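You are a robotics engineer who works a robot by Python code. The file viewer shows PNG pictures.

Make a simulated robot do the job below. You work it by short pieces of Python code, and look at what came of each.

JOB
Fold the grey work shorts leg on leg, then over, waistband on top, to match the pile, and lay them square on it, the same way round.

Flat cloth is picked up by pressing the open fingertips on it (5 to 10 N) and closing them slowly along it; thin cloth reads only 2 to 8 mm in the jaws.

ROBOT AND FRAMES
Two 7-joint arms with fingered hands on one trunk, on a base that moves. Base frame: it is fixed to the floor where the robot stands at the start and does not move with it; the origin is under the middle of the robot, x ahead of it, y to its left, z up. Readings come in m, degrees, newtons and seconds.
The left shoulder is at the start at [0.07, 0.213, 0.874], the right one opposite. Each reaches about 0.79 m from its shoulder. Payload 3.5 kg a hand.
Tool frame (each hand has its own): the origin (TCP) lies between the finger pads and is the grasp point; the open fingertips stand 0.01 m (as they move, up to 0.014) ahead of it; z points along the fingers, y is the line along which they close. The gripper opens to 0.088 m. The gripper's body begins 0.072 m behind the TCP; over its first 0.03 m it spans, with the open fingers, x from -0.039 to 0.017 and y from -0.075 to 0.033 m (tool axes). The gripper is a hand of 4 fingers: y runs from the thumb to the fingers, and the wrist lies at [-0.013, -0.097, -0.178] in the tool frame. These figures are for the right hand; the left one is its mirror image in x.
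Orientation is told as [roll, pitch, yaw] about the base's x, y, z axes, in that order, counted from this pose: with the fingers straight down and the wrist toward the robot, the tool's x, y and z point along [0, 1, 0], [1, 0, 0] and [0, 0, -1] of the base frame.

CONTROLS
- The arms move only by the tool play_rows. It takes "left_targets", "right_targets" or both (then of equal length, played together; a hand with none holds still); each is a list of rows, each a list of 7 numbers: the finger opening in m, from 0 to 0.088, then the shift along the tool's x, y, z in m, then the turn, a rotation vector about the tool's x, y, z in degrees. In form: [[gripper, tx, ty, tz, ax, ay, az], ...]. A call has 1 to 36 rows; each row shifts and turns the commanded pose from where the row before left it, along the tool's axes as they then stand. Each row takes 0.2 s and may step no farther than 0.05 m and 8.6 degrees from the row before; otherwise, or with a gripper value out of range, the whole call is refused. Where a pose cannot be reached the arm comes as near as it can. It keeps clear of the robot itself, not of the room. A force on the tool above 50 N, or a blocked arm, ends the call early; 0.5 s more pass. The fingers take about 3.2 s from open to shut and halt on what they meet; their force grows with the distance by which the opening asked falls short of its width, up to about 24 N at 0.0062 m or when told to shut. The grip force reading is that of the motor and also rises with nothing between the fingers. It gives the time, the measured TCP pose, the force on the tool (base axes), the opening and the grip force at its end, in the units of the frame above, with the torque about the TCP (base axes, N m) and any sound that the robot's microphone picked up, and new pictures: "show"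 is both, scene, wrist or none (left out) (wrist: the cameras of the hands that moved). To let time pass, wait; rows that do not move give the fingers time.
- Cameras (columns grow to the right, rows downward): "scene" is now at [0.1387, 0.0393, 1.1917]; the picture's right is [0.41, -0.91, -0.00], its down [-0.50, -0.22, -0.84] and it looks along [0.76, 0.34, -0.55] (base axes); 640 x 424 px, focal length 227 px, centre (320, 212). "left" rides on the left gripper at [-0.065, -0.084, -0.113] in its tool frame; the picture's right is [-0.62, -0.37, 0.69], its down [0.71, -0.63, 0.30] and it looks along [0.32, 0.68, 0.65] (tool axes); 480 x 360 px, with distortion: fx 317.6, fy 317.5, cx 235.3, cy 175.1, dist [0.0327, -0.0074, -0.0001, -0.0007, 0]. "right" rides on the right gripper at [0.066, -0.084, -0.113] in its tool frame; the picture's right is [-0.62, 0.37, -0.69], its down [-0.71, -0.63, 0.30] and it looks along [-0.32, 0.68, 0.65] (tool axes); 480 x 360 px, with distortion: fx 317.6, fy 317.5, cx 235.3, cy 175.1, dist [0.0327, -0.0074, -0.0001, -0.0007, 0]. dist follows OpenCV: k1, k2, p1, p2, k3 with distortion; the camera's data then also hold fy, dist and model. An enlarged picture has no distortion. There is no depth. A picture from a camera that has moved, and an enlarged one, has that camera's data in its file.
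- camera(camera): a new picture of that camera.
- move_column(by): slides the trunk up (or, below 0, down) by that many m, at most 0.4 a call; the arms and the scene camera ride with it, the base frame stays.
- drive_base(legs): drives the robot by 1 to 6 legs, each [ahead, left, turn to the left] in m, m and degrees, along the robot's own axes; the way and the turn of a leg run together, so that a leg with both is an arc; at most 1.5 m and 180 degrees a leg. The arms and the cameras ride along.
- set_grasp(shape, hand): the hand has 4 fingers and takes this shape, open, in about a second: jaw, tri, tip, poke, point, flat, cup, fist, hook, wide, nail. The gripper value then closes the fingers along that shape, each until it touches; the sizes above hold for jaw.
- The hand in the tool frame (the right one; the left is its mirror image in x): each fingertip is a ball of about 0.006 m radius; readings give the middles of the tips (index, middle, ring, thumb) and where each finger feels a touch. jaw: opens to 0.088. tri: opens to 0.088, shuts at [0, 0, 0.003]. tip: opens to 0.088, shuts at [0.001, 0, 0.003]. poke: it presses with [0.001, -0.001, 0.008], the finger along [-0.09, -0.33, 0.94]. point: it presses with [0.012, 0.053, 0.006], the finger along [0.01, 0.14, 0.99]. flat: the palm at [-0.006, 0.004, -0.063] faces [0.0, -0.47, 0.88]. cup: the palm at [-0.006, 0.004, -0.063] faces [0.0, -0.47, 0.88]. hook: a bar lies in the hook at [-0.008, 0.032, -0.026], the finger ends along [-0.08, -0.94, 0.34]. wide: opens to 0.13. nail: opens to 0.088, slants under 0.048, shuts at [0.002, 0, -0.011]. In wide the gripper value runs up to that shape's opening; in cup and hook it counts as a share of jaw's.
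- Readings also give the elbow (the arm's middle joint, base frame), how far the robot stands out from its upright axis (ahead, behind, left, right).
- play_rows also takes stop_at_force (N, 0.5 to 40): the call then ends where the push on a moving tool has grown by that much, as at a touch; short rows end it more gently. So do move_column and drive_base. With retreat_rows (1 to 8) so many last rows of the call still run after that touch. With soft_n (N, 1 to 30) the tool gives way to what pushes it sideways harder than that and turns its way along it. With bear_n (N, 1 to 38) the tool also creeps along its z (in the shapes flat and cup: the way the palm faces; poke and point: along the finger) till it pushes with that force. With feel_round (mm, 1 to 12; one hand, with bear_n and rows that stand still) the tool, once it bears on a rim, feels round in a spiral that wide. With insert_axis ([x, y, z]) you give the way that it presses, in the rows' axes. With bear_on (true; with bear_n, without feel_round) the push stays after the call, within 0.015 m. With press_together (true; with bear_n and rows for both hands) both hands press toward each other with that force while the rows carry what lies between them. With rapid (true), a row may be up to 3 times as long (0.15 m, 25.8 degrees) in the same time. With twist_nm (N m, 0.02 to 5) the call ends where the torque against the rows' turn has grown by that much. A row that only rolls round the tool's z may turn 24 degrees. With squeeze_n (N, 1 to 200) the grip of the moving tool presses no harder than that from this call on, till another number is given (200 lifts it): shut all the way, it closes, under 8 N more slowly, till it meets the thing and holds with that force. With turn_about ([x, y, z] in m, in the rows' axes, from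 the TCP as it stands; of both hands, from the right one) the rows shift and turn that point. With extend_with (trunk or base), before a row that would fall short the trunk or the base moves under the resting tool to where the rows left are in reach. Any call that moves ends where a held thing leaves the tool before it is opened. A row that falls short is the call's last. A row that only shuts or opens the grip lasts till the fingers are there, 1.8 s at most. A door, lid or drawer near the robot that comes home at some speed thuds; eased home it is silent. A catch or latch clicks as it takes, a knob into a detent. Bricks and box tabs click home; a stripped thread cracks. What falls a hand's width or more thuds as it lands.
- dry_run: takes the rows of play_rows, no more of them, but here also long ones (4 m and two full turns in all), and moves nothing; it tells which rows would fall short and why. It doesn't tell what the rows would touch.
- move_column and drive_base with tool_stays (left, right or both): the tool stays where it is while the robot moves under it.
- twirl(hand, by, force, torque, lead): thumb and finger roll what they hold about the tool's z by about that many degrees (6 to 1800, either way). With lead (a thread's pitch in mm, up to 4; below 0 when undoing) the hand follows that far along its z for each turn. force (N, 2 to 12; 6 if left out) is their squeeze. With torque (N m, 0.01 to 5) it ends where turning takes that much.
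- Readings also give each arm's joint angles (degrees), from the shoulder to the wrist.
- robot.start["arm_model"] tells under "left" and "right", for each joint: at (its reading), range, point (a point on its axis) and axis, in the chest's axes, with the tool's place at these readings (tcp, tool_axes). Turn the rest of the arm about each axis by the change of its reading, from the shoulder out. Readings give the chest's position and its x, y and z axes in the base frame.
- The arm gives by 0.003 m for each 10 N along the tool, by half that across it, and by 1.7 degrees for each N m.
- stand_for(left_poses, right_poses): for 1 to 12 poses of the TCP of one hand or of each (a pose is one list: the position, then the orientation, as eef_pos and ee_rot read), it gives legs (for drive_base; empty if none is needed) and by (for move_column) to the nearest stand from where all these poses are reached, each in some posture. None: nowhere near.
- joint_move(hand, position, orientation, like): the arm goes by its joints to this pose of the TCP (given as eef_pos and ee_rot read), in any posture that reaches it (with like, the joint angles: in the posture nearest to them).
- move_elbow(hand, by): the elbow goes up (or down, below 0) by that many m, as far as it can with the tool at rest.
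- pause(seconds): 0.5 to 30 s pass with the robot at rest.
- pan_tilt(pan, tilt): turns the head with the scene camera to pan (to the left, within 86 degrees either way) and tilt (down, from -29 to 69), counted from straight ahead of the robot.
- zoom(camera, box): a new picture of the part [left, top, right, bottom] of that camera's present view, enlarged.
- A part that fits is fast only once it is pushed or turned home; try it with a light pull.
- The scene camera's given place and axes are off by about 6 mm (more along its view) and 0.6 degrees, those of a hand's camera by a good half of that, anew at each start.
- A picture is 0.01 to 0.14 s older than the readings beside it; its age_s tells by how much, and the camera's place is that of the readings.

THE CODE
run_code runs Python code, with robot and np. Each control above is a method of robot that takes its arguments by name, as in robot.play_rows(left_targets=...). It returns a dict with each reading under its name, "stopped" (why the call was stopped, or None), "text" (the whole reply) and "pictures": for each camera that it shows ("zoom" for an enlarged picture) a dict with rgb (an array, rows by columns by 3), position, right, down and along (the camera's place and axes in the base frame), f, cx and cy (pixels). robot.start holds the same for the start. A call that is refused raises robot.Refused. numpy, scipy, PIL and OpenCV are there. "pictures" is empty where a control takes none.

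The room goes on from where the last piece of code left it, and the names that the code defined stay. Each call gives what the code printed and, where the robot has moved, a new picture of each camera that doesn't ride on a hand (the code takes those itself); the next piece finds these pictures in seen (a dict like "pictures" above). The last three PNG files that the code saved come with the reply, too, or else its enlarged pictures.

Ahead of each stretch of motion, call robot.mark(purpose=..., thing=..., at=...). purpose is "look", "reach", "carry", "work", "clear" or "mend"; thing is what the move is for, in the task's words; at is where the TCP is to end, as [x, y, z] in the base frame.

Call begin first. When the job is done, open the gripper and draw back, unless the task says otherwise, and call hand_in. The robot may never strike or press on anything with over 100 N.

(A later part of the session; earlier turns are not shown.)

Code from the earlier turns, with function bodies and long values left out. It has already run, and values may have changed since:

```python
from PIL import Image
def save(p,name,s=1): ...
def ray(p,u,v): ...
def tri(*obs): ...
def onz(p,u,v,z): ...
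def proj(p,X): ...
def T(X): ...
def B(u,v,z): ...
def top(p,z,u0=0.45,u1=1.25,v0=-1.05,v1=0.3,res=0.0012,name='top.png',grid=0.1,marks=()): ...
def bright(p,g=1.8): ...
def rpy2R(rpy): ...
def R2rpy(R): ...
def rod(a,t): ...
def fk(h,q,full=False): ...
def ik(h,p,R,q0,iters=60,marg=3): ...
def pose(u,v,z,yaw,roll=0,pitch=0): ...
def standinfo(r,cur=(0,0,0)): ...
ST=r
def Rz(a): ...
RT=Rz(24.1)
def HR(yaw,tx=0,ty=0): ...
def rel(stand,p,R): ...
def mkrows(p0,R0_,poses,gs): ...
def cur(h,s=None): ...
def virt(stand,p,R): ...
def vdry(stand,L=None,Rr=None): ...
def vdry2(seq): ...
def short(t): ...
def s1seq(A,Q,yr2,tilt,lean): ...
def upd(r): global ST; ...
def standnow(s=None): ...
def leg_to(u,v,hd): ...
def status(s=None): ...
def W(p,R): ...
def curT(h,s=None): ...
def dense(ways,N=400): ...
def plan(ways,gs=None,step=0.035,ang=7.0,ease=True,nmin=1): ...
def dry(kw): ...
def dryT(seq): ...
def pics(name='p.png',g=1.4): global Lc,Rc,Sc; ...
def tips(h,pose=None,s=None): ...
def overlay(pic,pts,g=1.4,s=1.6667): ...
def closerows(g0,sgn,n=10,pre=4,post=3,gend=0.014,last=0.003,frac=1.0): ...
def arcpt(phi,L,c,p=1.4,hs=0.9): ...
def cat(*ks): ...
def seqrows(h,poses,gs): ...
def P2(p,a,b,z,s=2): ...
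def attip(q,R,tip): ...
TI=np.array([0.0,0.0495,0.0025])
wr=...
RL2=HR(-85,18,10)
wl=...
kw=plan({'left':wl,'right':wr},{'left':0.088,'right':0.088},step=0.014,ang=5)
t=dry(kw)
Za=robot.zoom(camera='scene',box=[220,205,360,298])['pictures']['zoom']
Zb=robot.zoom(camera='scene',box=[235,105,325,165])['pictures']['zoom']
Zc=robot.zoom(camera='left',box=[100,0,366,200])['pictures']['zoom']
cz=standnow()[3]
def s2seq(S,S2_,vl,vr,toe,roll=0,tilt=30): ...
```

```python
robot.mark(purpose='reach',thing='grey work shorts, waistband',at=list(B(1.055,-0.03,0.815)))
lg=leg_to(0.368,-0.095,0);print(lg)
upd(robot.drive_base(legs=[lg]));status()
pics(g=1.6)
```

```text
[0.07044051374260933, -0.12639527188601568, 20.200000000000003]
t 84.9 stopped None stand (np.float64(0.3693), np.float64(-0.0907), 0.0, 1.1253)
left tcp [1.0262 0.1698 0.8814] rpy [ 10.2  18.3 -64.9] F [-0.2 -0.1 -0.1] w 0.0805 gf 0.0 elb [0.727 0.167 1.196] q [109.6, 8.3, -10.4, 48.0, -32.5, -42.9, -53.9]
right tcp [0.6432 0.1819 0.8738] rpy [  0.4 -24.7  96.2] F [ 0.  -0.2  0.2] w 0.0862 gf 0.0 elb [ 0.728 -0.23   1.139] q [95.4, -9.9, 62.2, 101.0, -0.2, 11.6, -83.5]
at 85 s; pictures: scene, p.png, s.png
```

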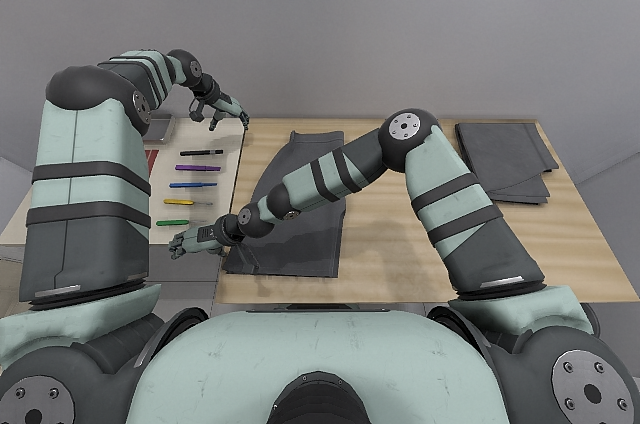

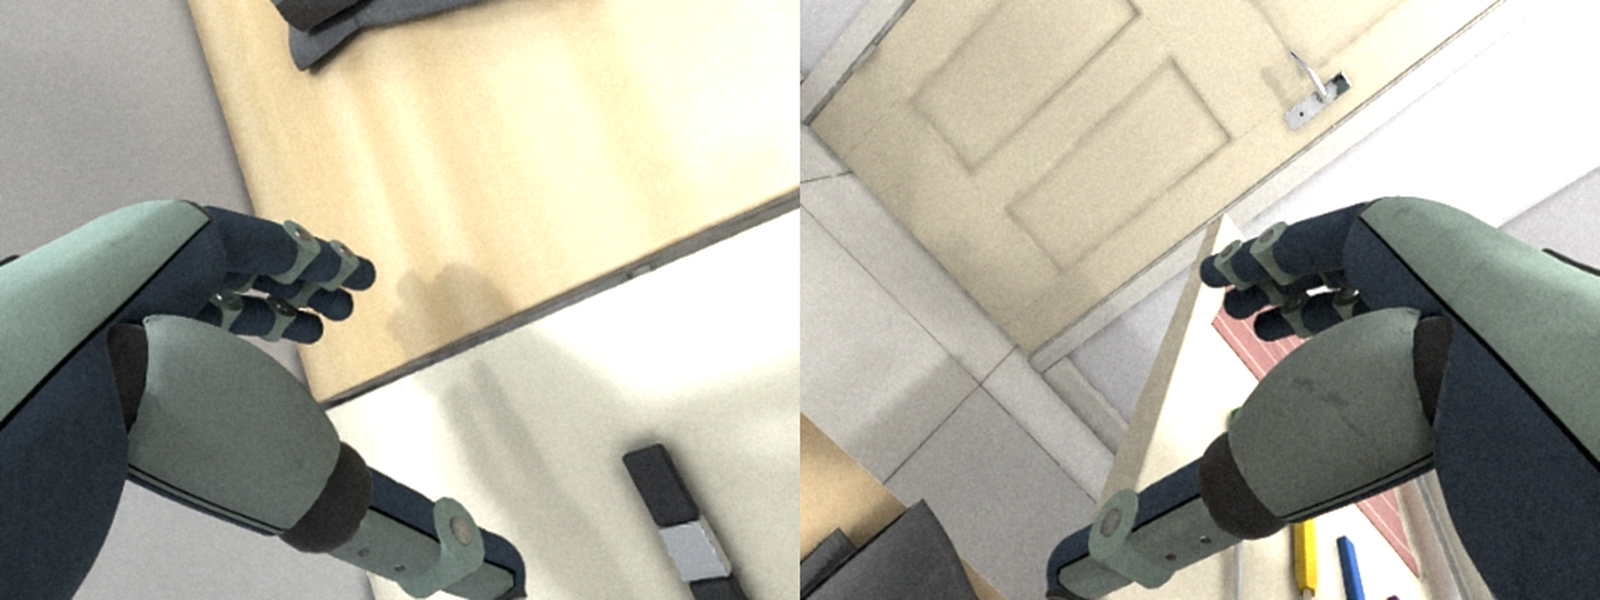

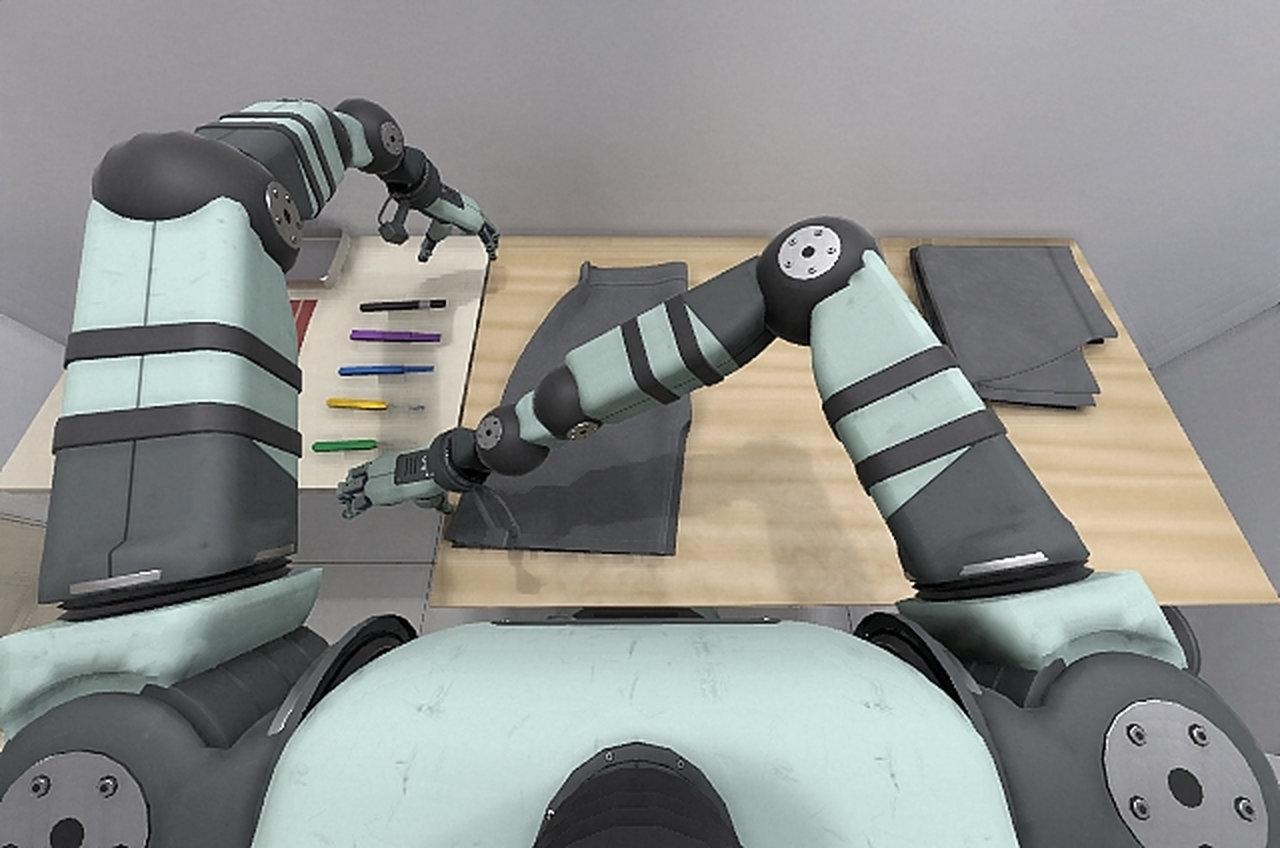

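```python
TOE,ROLL=9,9
def HL2(tx): return HR(-TOE,tx,-ROLL)
def HR2(tx): return HR(TOE,tx,ROLL)
TH_=lambda g:np.array([0,-(g/2+0.0065),0.0025])
g2=0.058
hovL=attip((1.022,-0.05,0.88),HL2(3),TH_(g2));hovR=attip((1.022,-0.168,0.88),HR2(3),TH_(g2))
midL=((1.03,0.07,0.91),HR(-38,10,0));midR=((0.82,-0.04,0.93),HR(55,-12,4))
S=standnow()
def two(u,z,tx,vl=-0.03,vr=-0.163): return ((u,vl,z),HL2(tx)),((u,vr,z),HR2(tx))
for ub2 in (0.15,0.11):
  for tl_ in (-25,-15):
    S2_=(ub2,)+S[1:]
    seq=[(S,midL,midR),(S,hovL,hovR),(S,)+two(1.057,0.815,3),(S,)+two(1.033,0.815,3),(S,)+two(0.93,0.92,-3),(S,)+two(0.81,1.02,-8),(S2_,)+two(0.81,1.02,-8),(S2_,)+two(0.7,0.95,-15),(S2_,)+two(0.6,0.84,tl_),(S2_,)+two(0.57,0.84,5),(S2_,)+two(0.5,0.845,15)]
    print(ub2,tl_,dryT(seq))
kw=plan({'left':[midL,hovL],'right':[midR,hovR]},{'left':[0.08,0.07,g2],'right':[0.086,0.07,g2]},step=0.04,ang=7.5);print(len(kw['left_targets']),dry(kw))
```

```text
0.15 -25 every row is in reach
0.15 -15 every row is in reach
0.11 -25 every row is in reach
0.11 -15 every row is in reach
17 every row is in reach
at 88 s; pictures: scene
```

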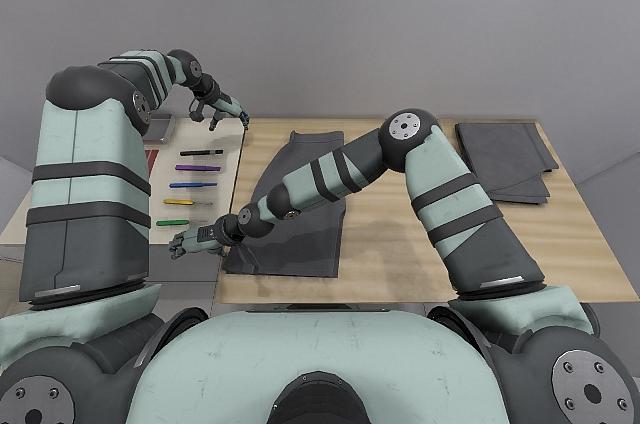

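```python
hovL=attip((1.022,-0.055,0.88),HL2(3),TH_(g2));hovR=attip((1.022,-0.188,0.88),HR2(3),TH_(g2))
midR=((0.82,-0.07,0.93),HR(55,-12,4))
kw=plan({'left':[midL,hovL],'right':[midR,hovR]},{'left':[0.08,0.07,g2],'right':[0.086,0.07,g2]},step=0.04,ang=7.5);t=dry(kw);print(len(kw['left_targets']),t)
if t.startswith('every'):
    upd(robot.play_rows(**kw,show='none'));status();print(tips('left').round(4),tips('right').round(4))
    pics(g=1.6)
    tl=tips('left');tr=tips('right');tl[:,2]=0.806;tr[:,2]=0.806;tl[3,2]=tr[3,2]=0.815
    Image.fromarray(np.hstack([overlay(Lc,tl,1.6),overlay(Rc,tr,1.6)])).save('p.png')
    Zs=robot.zoom(camera='scene',box=[190,75,470,290])['pictures']['zoom']
    Image.fromarray(bright(Zs,1.7)).resize((1280,848),Image.LANCZOS).save('s.png')
```

```text
17 every row is in reach
t 94.3 stopped None stand (np.float64(0.3693), np.float64(-0.0909), 0.1, 1.1249)
left tcp [ 1.0574 -0.0595  0.8811] rpy [-9.   3.  -8.9] F [0.2 0.1 0.2] w 0.0564 gf 0.0 elb [0.724 0.068 1.204] q [111.3, -8.7, 12.2, 55.8, 1.8, -20.7, 3.1]
right tcp [ 1.0568 -0.1839  0.8815] rpy [9.  2.8 9.1] F [0.1 0.2 0.5] w 0.0601 gf 0.0 elb [ 0.732 -0.342  1.179] q [104.0, 11.3, 50.4, 56.6, 33.3, -12.0, -36.3]
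[[ 1.0902 -0.07    0.8768]
 [ 1.0921 -0.0564  0.875 ]
 [ 1.0964 -0.0428  0.8756]
 [ 1.021  -0.0539  0.8811]] [[ 1.0901 -0.1726  0.8773]
 [ 1.0923 -0.1865  0.8753]
 [ 1.0953 -0.2007  0.8764]
 [ 1.021  -0.1886  0.8804]]
at 94 s; pictures: scene, p.png, s.png
```

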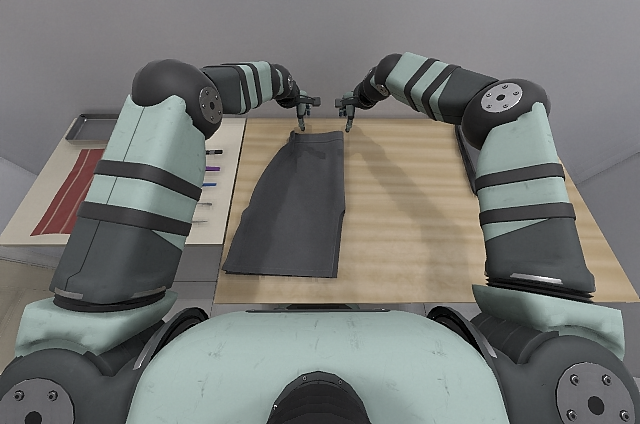

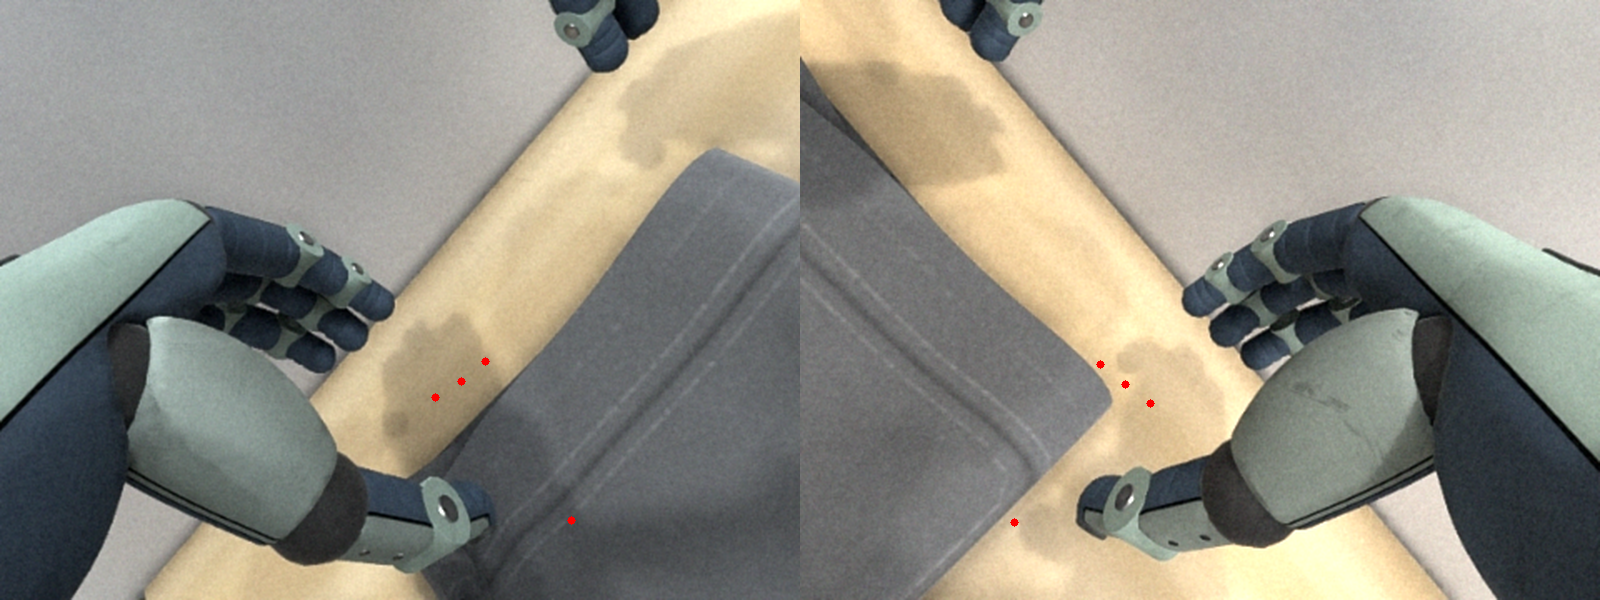

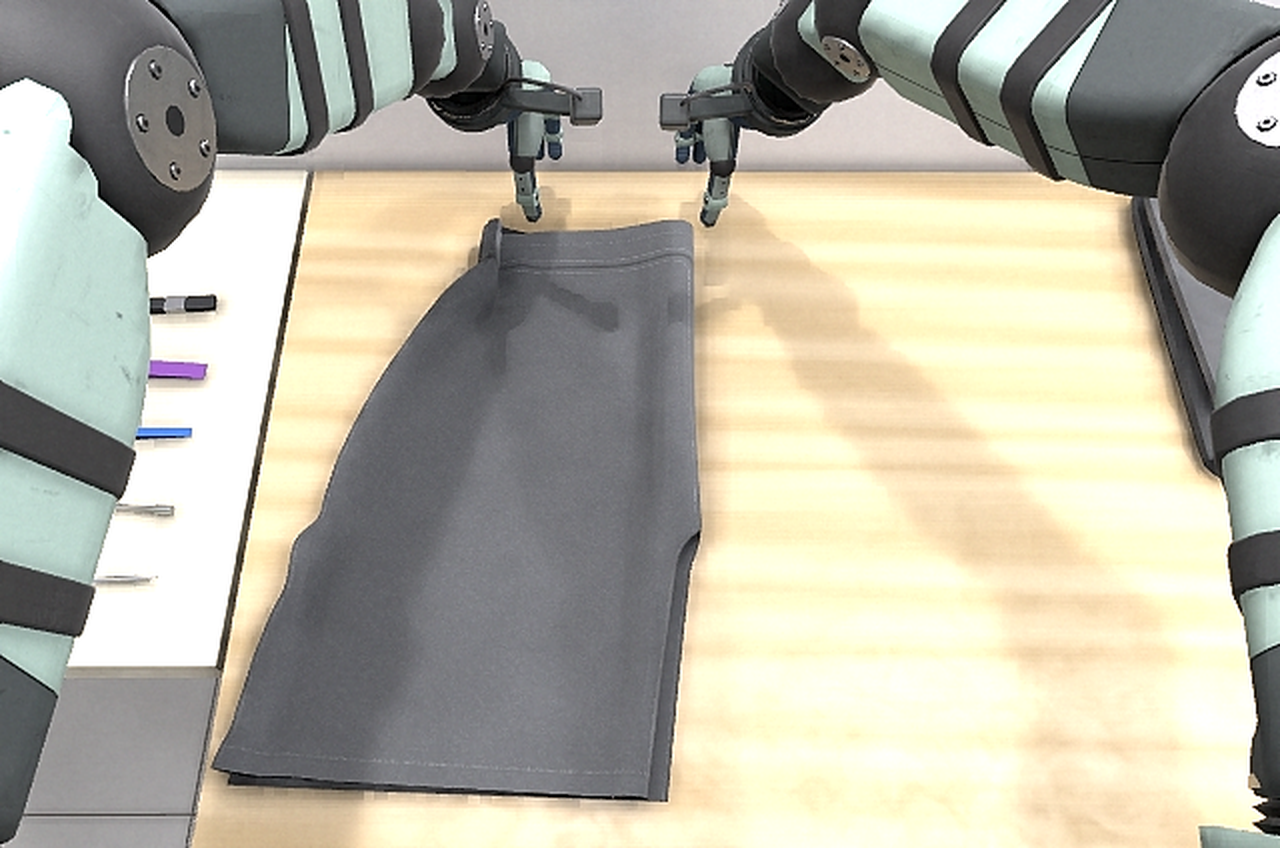

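```python
s=1.6667
x,e=tri((Lc,716/s,149/s),(Rc,(1112-800)/s,400/s));print('corner R',T(x).round(4),e)
for a_,b_,z in [(408,476,.815),(450,445,.812),(520,375,.813),(600,275,.815),(680,175,.826),(716,149,.824),(500,535,.818),(490,585,.82)]: print('L',P2(Lc,a_,b_,z,s))
for a_,b_,z in [(830,103,.813),(910,195,.813),(1000,288,.82),(1090,360,.828),(1112,400,.82),(1047,468,.818),(925,592,.815)]: print('R',P2(Rc,a_-800,b_,z,s))
for n,(a_,b_,z) in dict(tip=(492,219,.848),tipbase=(500,262,.82),end=(482,235,.82),cR=(690,226,.822),crotch=(699,533,.812),LI=(668,801,.805),LO=(228,785,.805),LOt=(213,768,.81),hip=(320,520,.81)).items(): print(n,P2(Zs,a_,b_,z))
for h in ('left','right'):
    a_,b_=proj(Zs,np.array([RT@q for q in tips(h)]));print(h,(a_*2).round(),(b_*2).round())
Zs2=Zs
top(dict(Zs,rgb=bright(Zs,1.6)),0.81,u0=0.52,u1=1.15,v0=-0.3,v1=0.22,res=0.0007,grid=0.05);
```

```text
corner R [ 1.0724 -0.1841  0.8209] [0.0018, 0.0018]
L [ 1.076 -0.015  0.815]
L [ 1.073 -0.036  0.812]
L [ 1.07  -0.077  0.813]
L [ 1.073 -0.126  0.815]
L [ 1.071 -0.168  0.826]
L [ 1.069 -0.182  0.824]
L [ 1.033 -0.032  0.818]
L [ 1.024 -0.019  0.82 ]
R [ 1.076 -0.032  0.813]
R [ 1.075 -0.075  0.813]
R [ 1.072 -0.124  0.82 ]
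R [ 1.075 -0.166  0.828]
R [ 1.075 -0.184  0.82 ]
R [ 1.04  -0.184  0.818]
R [ 0.992 -0.182  0.815]
tip [ 1.054 -0.003  0.848]
tipbase [ 1.033 -0.008  0.82 ]
end [1.064 0.009 0.82 ]
cR [ 1.072 -0.17   0.822]
crotch [ 0.782 -0.165  0.812]
LI [ 0.593 -0.137  0.805]
LO [0.603 0.149 0.805]
LOt [0.613 0.159 0.81 ]
hip [0.794 0.114 0.81 ]
left [572. 556. 539. 550.] [158. 158. 154. 218.]
right [698. 715. 732. 723.] [158. 158. 154. 218.]
at 94 s; pictures: top.png
```

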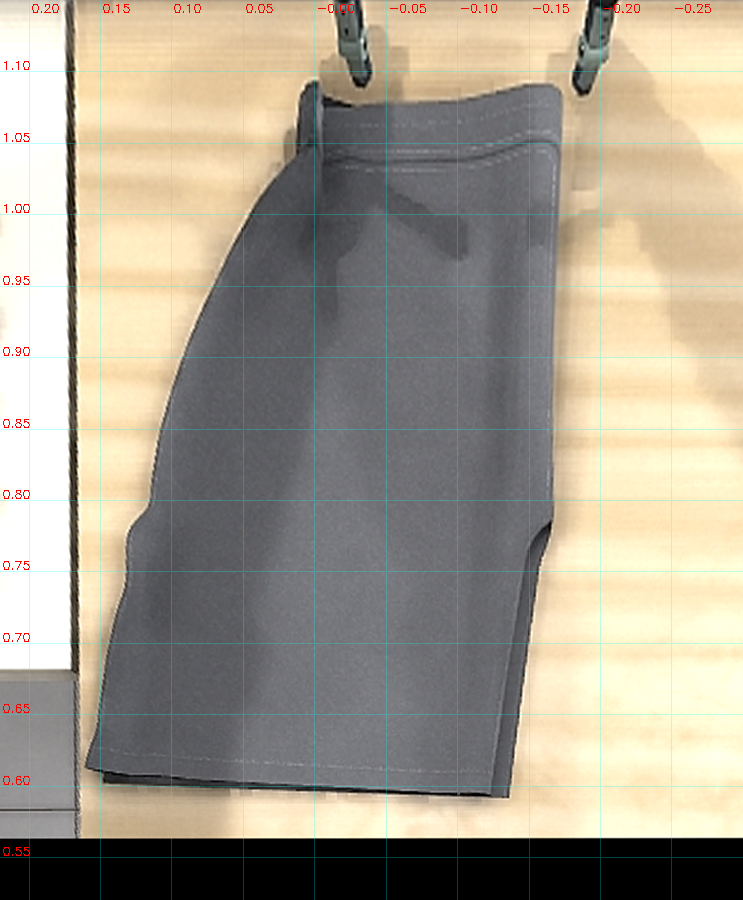

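```python
wl=[attip(q,HL2(3),TH_(g2)) for q in [(1.023,-0.053,0.85),(1.024,-0.044,0.833),(1.025,-0.021,0.827)]]
wr=[attip(q,HR2(3),TH_(g2)) for q in [(1.023,-0.178,0.859),(1.023,-0.165,0.845),(1.023,-0.158,0.827)]]
kw=plan({'left':wl,'right':wr},{'left':g2,'right':g2},step=0.013);t=dry(kw);print(len(kw['left_targets']),t)
if t.startswith('every'):
    upd(robot.play_rows(**kw,show='none'));status()
    upd(robot.play_rows(left_targets=[[g2,0,0,0,0,0,0]]*8,right_targets=[[g2,0,0,0,0,0,0]]*8,bear_n=7,show='none'));status()
    print(tips('left').round(4),tips('right').round(4));print({k:v for k,v in ST.items() if 'touch' in k or 'moment' in k})
    pics(g=1.7)
    Zs=robot.zoom(camera='scene',box=[260,90,380,170])['pictures']['zoom']
    Image.fromarray(bright(Zs,1.9)).resize((1280,848),Image.LANCZOS).save('s.png')
```

```text
8 every row is in reach
t 96.9 stopped None stand (np.float64(0.3693), np.float64(-0.0909), 0.1, 1.1249)
left tcp [ 1.0596 -0.0261  0.8276] rpy [-9.1  3.  -8.9] F [ 0.2 -0.1  0.3] w 0.0564 gf 0.0 elb [0.734 0.086 1.17 ] q [104.3, -5.6, 10.0, 53.5, -1.0, -16.7, 0.2]
right tcp [ 1.0581 -0.1519  0.8275] rpy [8.9 2.8 9. ] F [0.1 0.2 0.2] w 0.0601 gf 0.1 elb [ 0.738 -0.31   1.139] q [96.4, 4.9, 48.9, 49.1, 30.0, -10.1, -35.0]
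t 99.0 stopped None stand (np.float64(0.3693), np.float64(-0.0909), 0.1, 1.1253)
left tcp [ 1.059  -0.0281  0.8151] rpy [-8.9  2.5 -8.8] F [0.2 1.6 6.8] w 0.0599 gf 0.1 elb [0.735 0.083 1.157] q [101.8, -6.0, 9.7, 51.5, -0.8, -15.9, 0.1]
right tcp [ 1.0586 -0.15    0.8161] rpy [8.8 2.4 8.9] F [ 0.3 -1.7  7.3] w 0.0574 gf 0.0 elb [ 0.739 -0.304  1.129] q [94.3, 3.8, 48.2, 46.6, 28.8, -10.0, -35.0]
[[ 1.0919 -0.0385  0.8111]
 [ 1.0938 -0.0249  0.8094]
 [ 1.0981 -0.0112  0.81  ]
 [ 1.0233 -0.0229  0.8138]] [[ 1.0919 -0.1389  0.8121]
 [ 1.0941 -0.154   0.8105]
 [ 1.097  -0.167   0.8113]
 [ 1.023  -0.1553  0.8156]]
{'left_moment': [0.09, -0.03, 0.04], 'left_touch': [None, [0.0128, 0.0333, 0.0099], None, None], 'right_moment': [0.0, -0.15, -0.03], 'right_touch': [None, [-0.0129, 0.0339, 0.0099], None, None]}
at 99 s; pictures: scene, p.png, s.png
```

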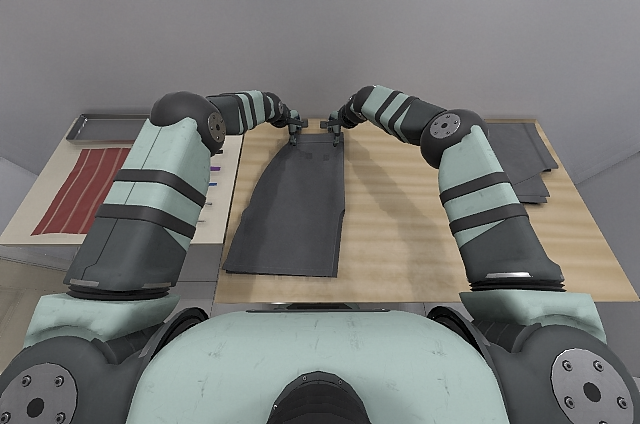

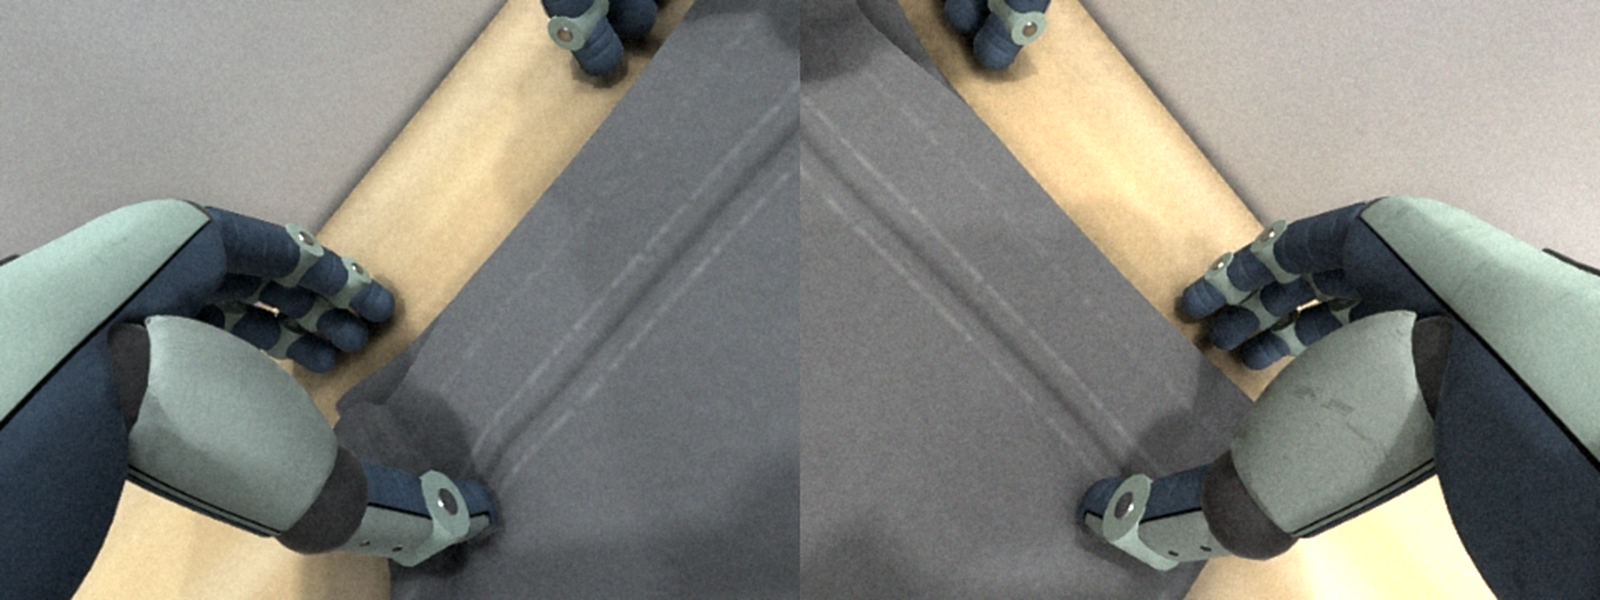

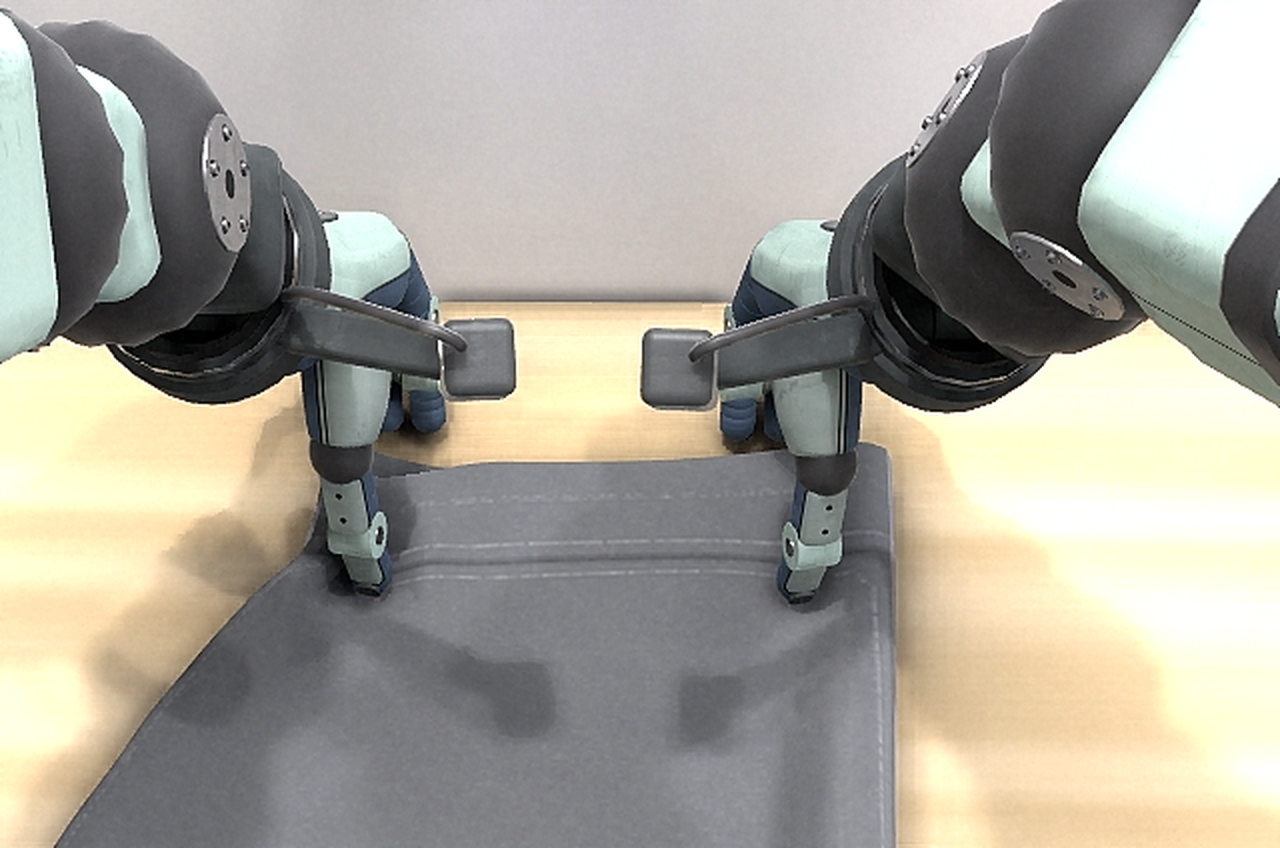

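```python
robot.mark(purpose='work',thing='grey work shorts: pinch the waistband',at=list(B(1.03,-0.025,0.815)))
upd(robot.play_rows(left_targets=closerows(g2,-1,pre=1,frac=1.1),right_targets=closerows(g2,-1,pre=1,frac=1.1),bear_n=7,show='none'));status()
print(tips('left').round(4),tips('right').round(4));print({k:v for k,v in ST.items() if 'touch' in k})
pics(g=1.7)
Zs=robot.zoom(camera='scene',box=[190,95,470,290])['pictures']['zoom']
Image.fromarray(bright(Zs,1.8)).resize((1280,848),Image.LANCZOS).save('s.png')
```

```text
t 102.5 stopped None stand (np.float64(0.3694), np.float64(-0.0909), 0.1, 1.1252)
left tcp [ 1.0327 -0.0267  0.8134] rpy [-9.1  2.5 -9. ] F [ 1.2 -1.7  6.6] w 0.009 gf 23.6 elb [0.731 0.087 1.184] q [107.1, -5.3, 10.1, 63.8, -1.2, -8.8, 0.2]
right tcp [ 1.0307 -0.1521  0.8161] rpy [9.2 2.5 9.1] F [1.1 1.9 8.2] w 0.0096 gf 24.0 elb [ 0.737 -0.334  1.148] q [98.0, 9.5, 49.3, 61.2, 29.0, -2.6, -32.6]
[[ 1.0429 -0.0337  0.8104]
 [ 1.0438 -0.0197  0.8098]
 [ 1.0445 -0.0049  0.8088]
 [ 1.0328 -0.0281  0.8148]] [[ 1.0413 -0.1492  0.8125]
 [ 1.0432 -0.1588  0.8106]
 [ 1.0417 -0.1729  0.8118]
 [ 1.0308 -0.1523  0.818 ]]
{}
at 102 s; pictures: scene, p.png, s.png
```

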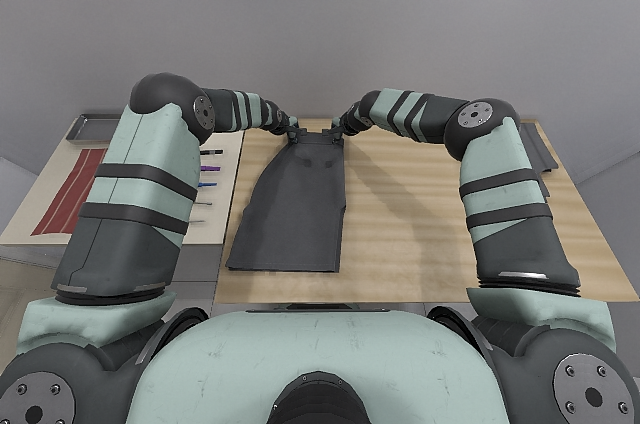

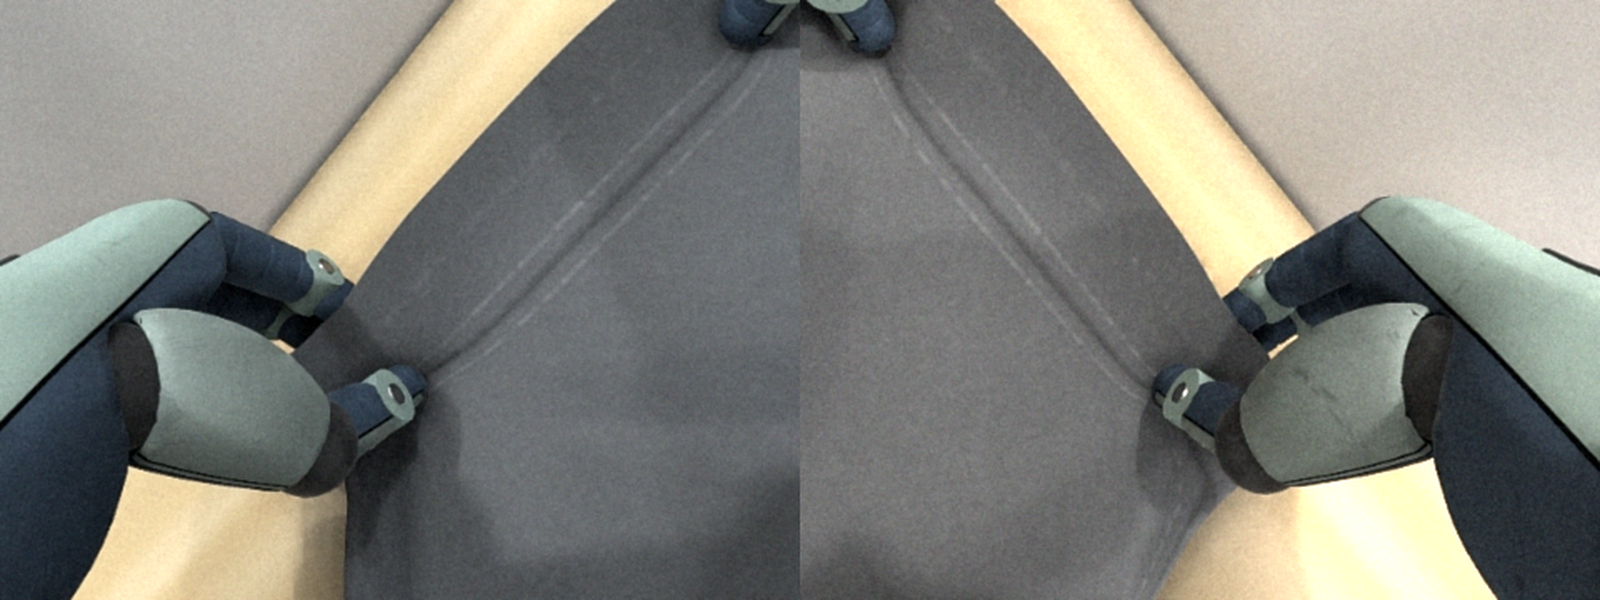

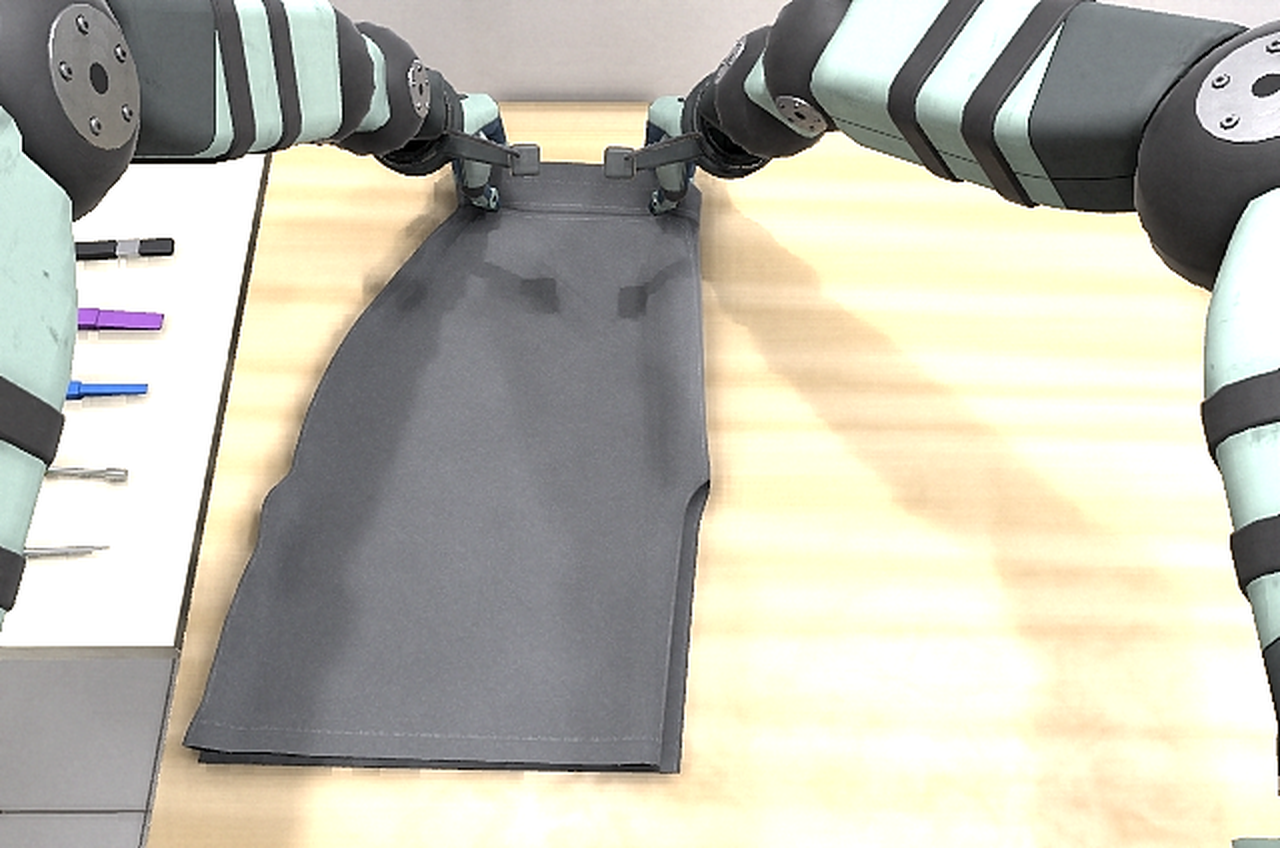

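```python
for n,(a_,b_,z) in dict(crotch=(709,485,.812),LI=(680,773,.805),LO=(199,762,.805),LOt=(183,745,.81),cR=(699,215,.82)).items(): print(n,P2(Zs,a_,b_,z))
pl,Rl=curT('left');pr,Rr_=curT('right')
def two2(u,z,tx):
    f=(1.032-u)/0.44
    return ((u+0.001,pl[1]+0.016*f,z),HL2(tx)),((u-0.001,pr[1]+0.016*f,z),HR2(tx))
pts=[(1.018,0.842,3),(0.965,0.905,3),(0.895,0.972,0),(0.815,1.018,-5)]
wl=[two2(*q)[0] for q in pts];wr=[two2(*q)[1] for q in pts]
kw=plan({'left':wl,'right':wr},{'left':0,'right':0},step=0.022);t=dry(kw);print(len(kw['left_targets']),t)
if t.startswith('every'):
    robot.mark(purpose='work',thing='grey work shorts: fold the waistband over the legs',at=list(B(0.6,-0.01,0.84)))
    upd(robot.play_rows(**kw,show='none'));status()
    pics(g=1.7)
```

```text
crotch [ 0.793 -0.168  0.812]
LI [ 0.605 -0.143  0.805]
LO [0.611 0.144 0.805]
LOt [0.62  0.153 0.81 ]
cR [ 1.02  -0.171  0.82 ]
16 every row is in reach
t 106.8 stopped None stand (np.float64(0.3693), np.float64(-0.0909), 0.1, 1.1258)
left tcp [ 0.8156 -0.0182  1.0148] rpy [-8.8 -4.4 -9.1] F [ 0.1  0.1 -0.2] w 0.0066 gf 10.9 elb [0.535 0.114 1.408] q [167.2, 0.6, 18.9, 133.7, 2.6, 8.1, 9.5]
right tcp [ 0.815  -0.1433  1.0147] rpy [ 8.8 -4.3  8.7] F [ 0.1  0.3 -0.4] w 0.0058 gf 11.1 elb [ 0.636 -0.418  1.322] q [138.0, 27.2, 64.3, 130.6, 55.8, 11.1, 6.5]
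at 107 s; pictures: scene, p.png, s.png
```

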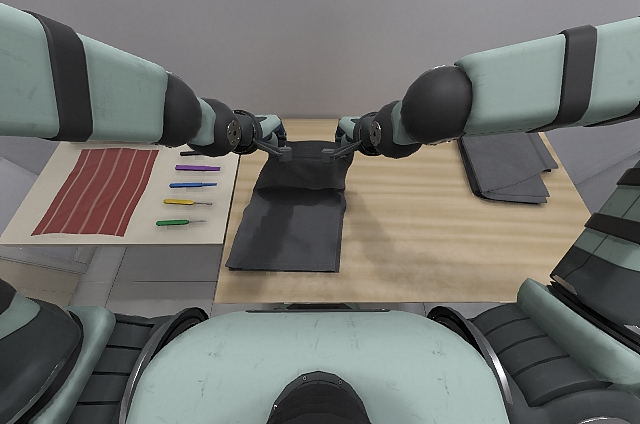

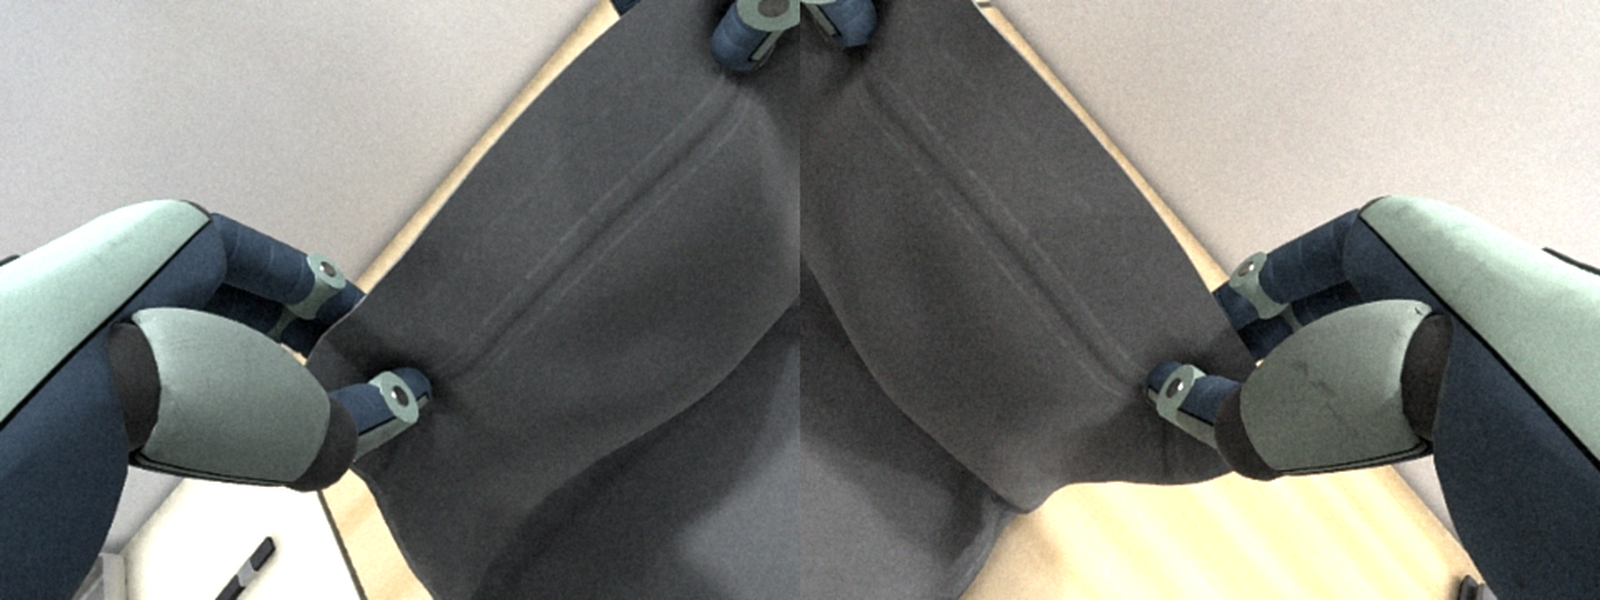

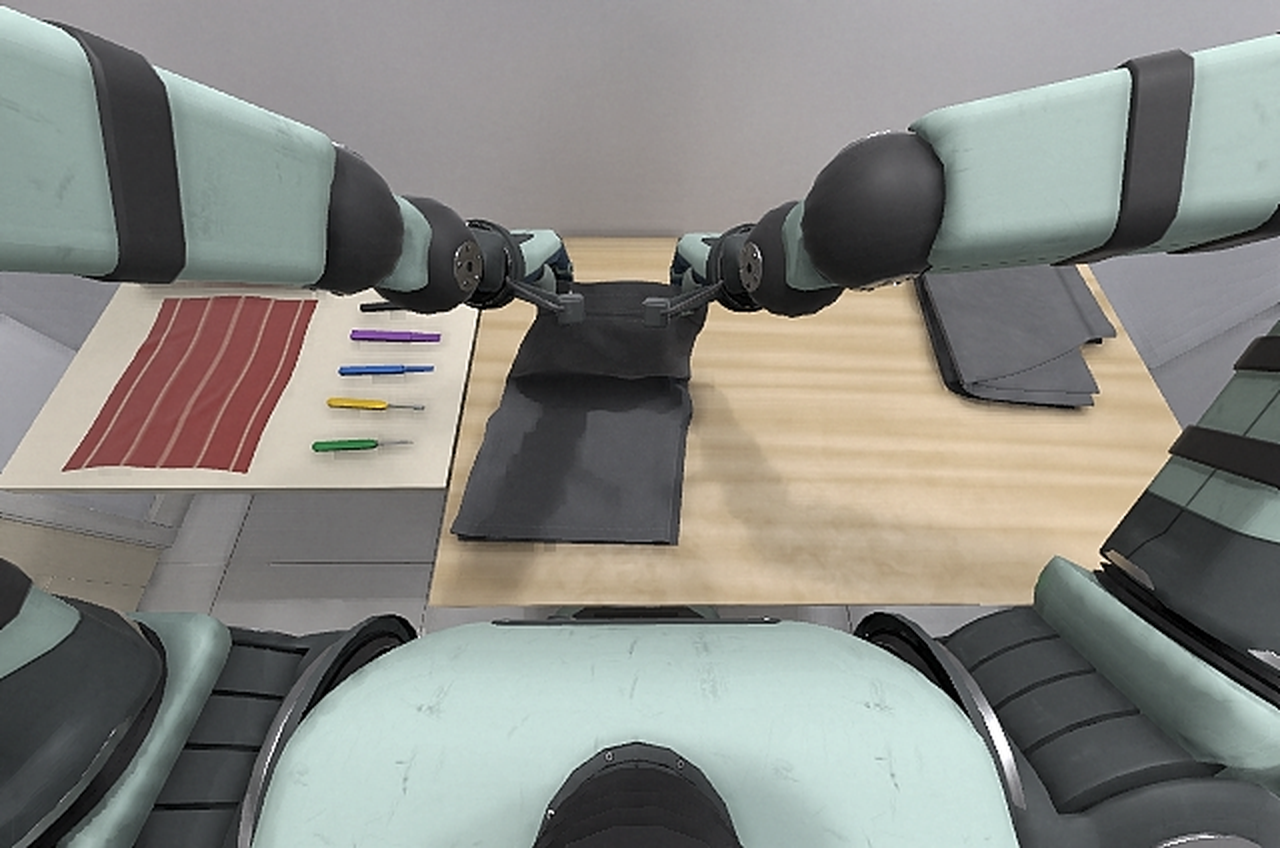

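```python
lg=leg_to(0.15,standnow()[1],standnow()[2]);print(lg)
upd(robot.drive_base(legs=[lg],tool_stays='both'));status()
pics(g=1.7)
Zs=robot.zoom(camera='scene',box=[210,60,430,210])['pictures']['zoom']
Image.fromarray(bright(Zs,2.0)).resize((1280,848),Image.LANCZOS).save('s.png')
pts=[(0.745,0.985,-11),(0.675,0.925,-18),(0.618,0.868,-24)]
wl=[two2(*q)[0] for q in pts];wr=[two2(*q)[1] for q in pts]
kw=plan({'left':wl,'right':wr},{'left':0,'right':0},step=0.022);t=dry(kw);print(len(kw['left_targets']),t)
```

```text
[-0.21926700797759013, 0.00038979458073383846, 3.552713678800501e-15]
t 112.2 stopped None stand (np.float64(0.1602), np.float64(-0.0959), 0.2, 1.1256)
left tcp [ 0.8193 -0.0189  1.0145] rpy [-9.  -4.5 -9.3] F [ 0.2 -0.1 -0.1] w 0.0066 gf 10.6 elb [0.456 0.105 1.314] q [134.9, -1.6, 12.8, 77.7, -0.6, -15.9, 1.0]
right tcp [ 0.8183 -0.1433  1.0145] rpy [ 8.5 -4.3  8.5] F [ 0.2 -0.1 -0.3] w 0.0058 gf 11.0 elb [ 0.486 -0.349  1.262] q [121.0, 12.8, 55.2, 71.7, 40.9, -7.3, -28.1]
14 every row is in reach
at 112 s; pictures: scene, p.png, s.png
```

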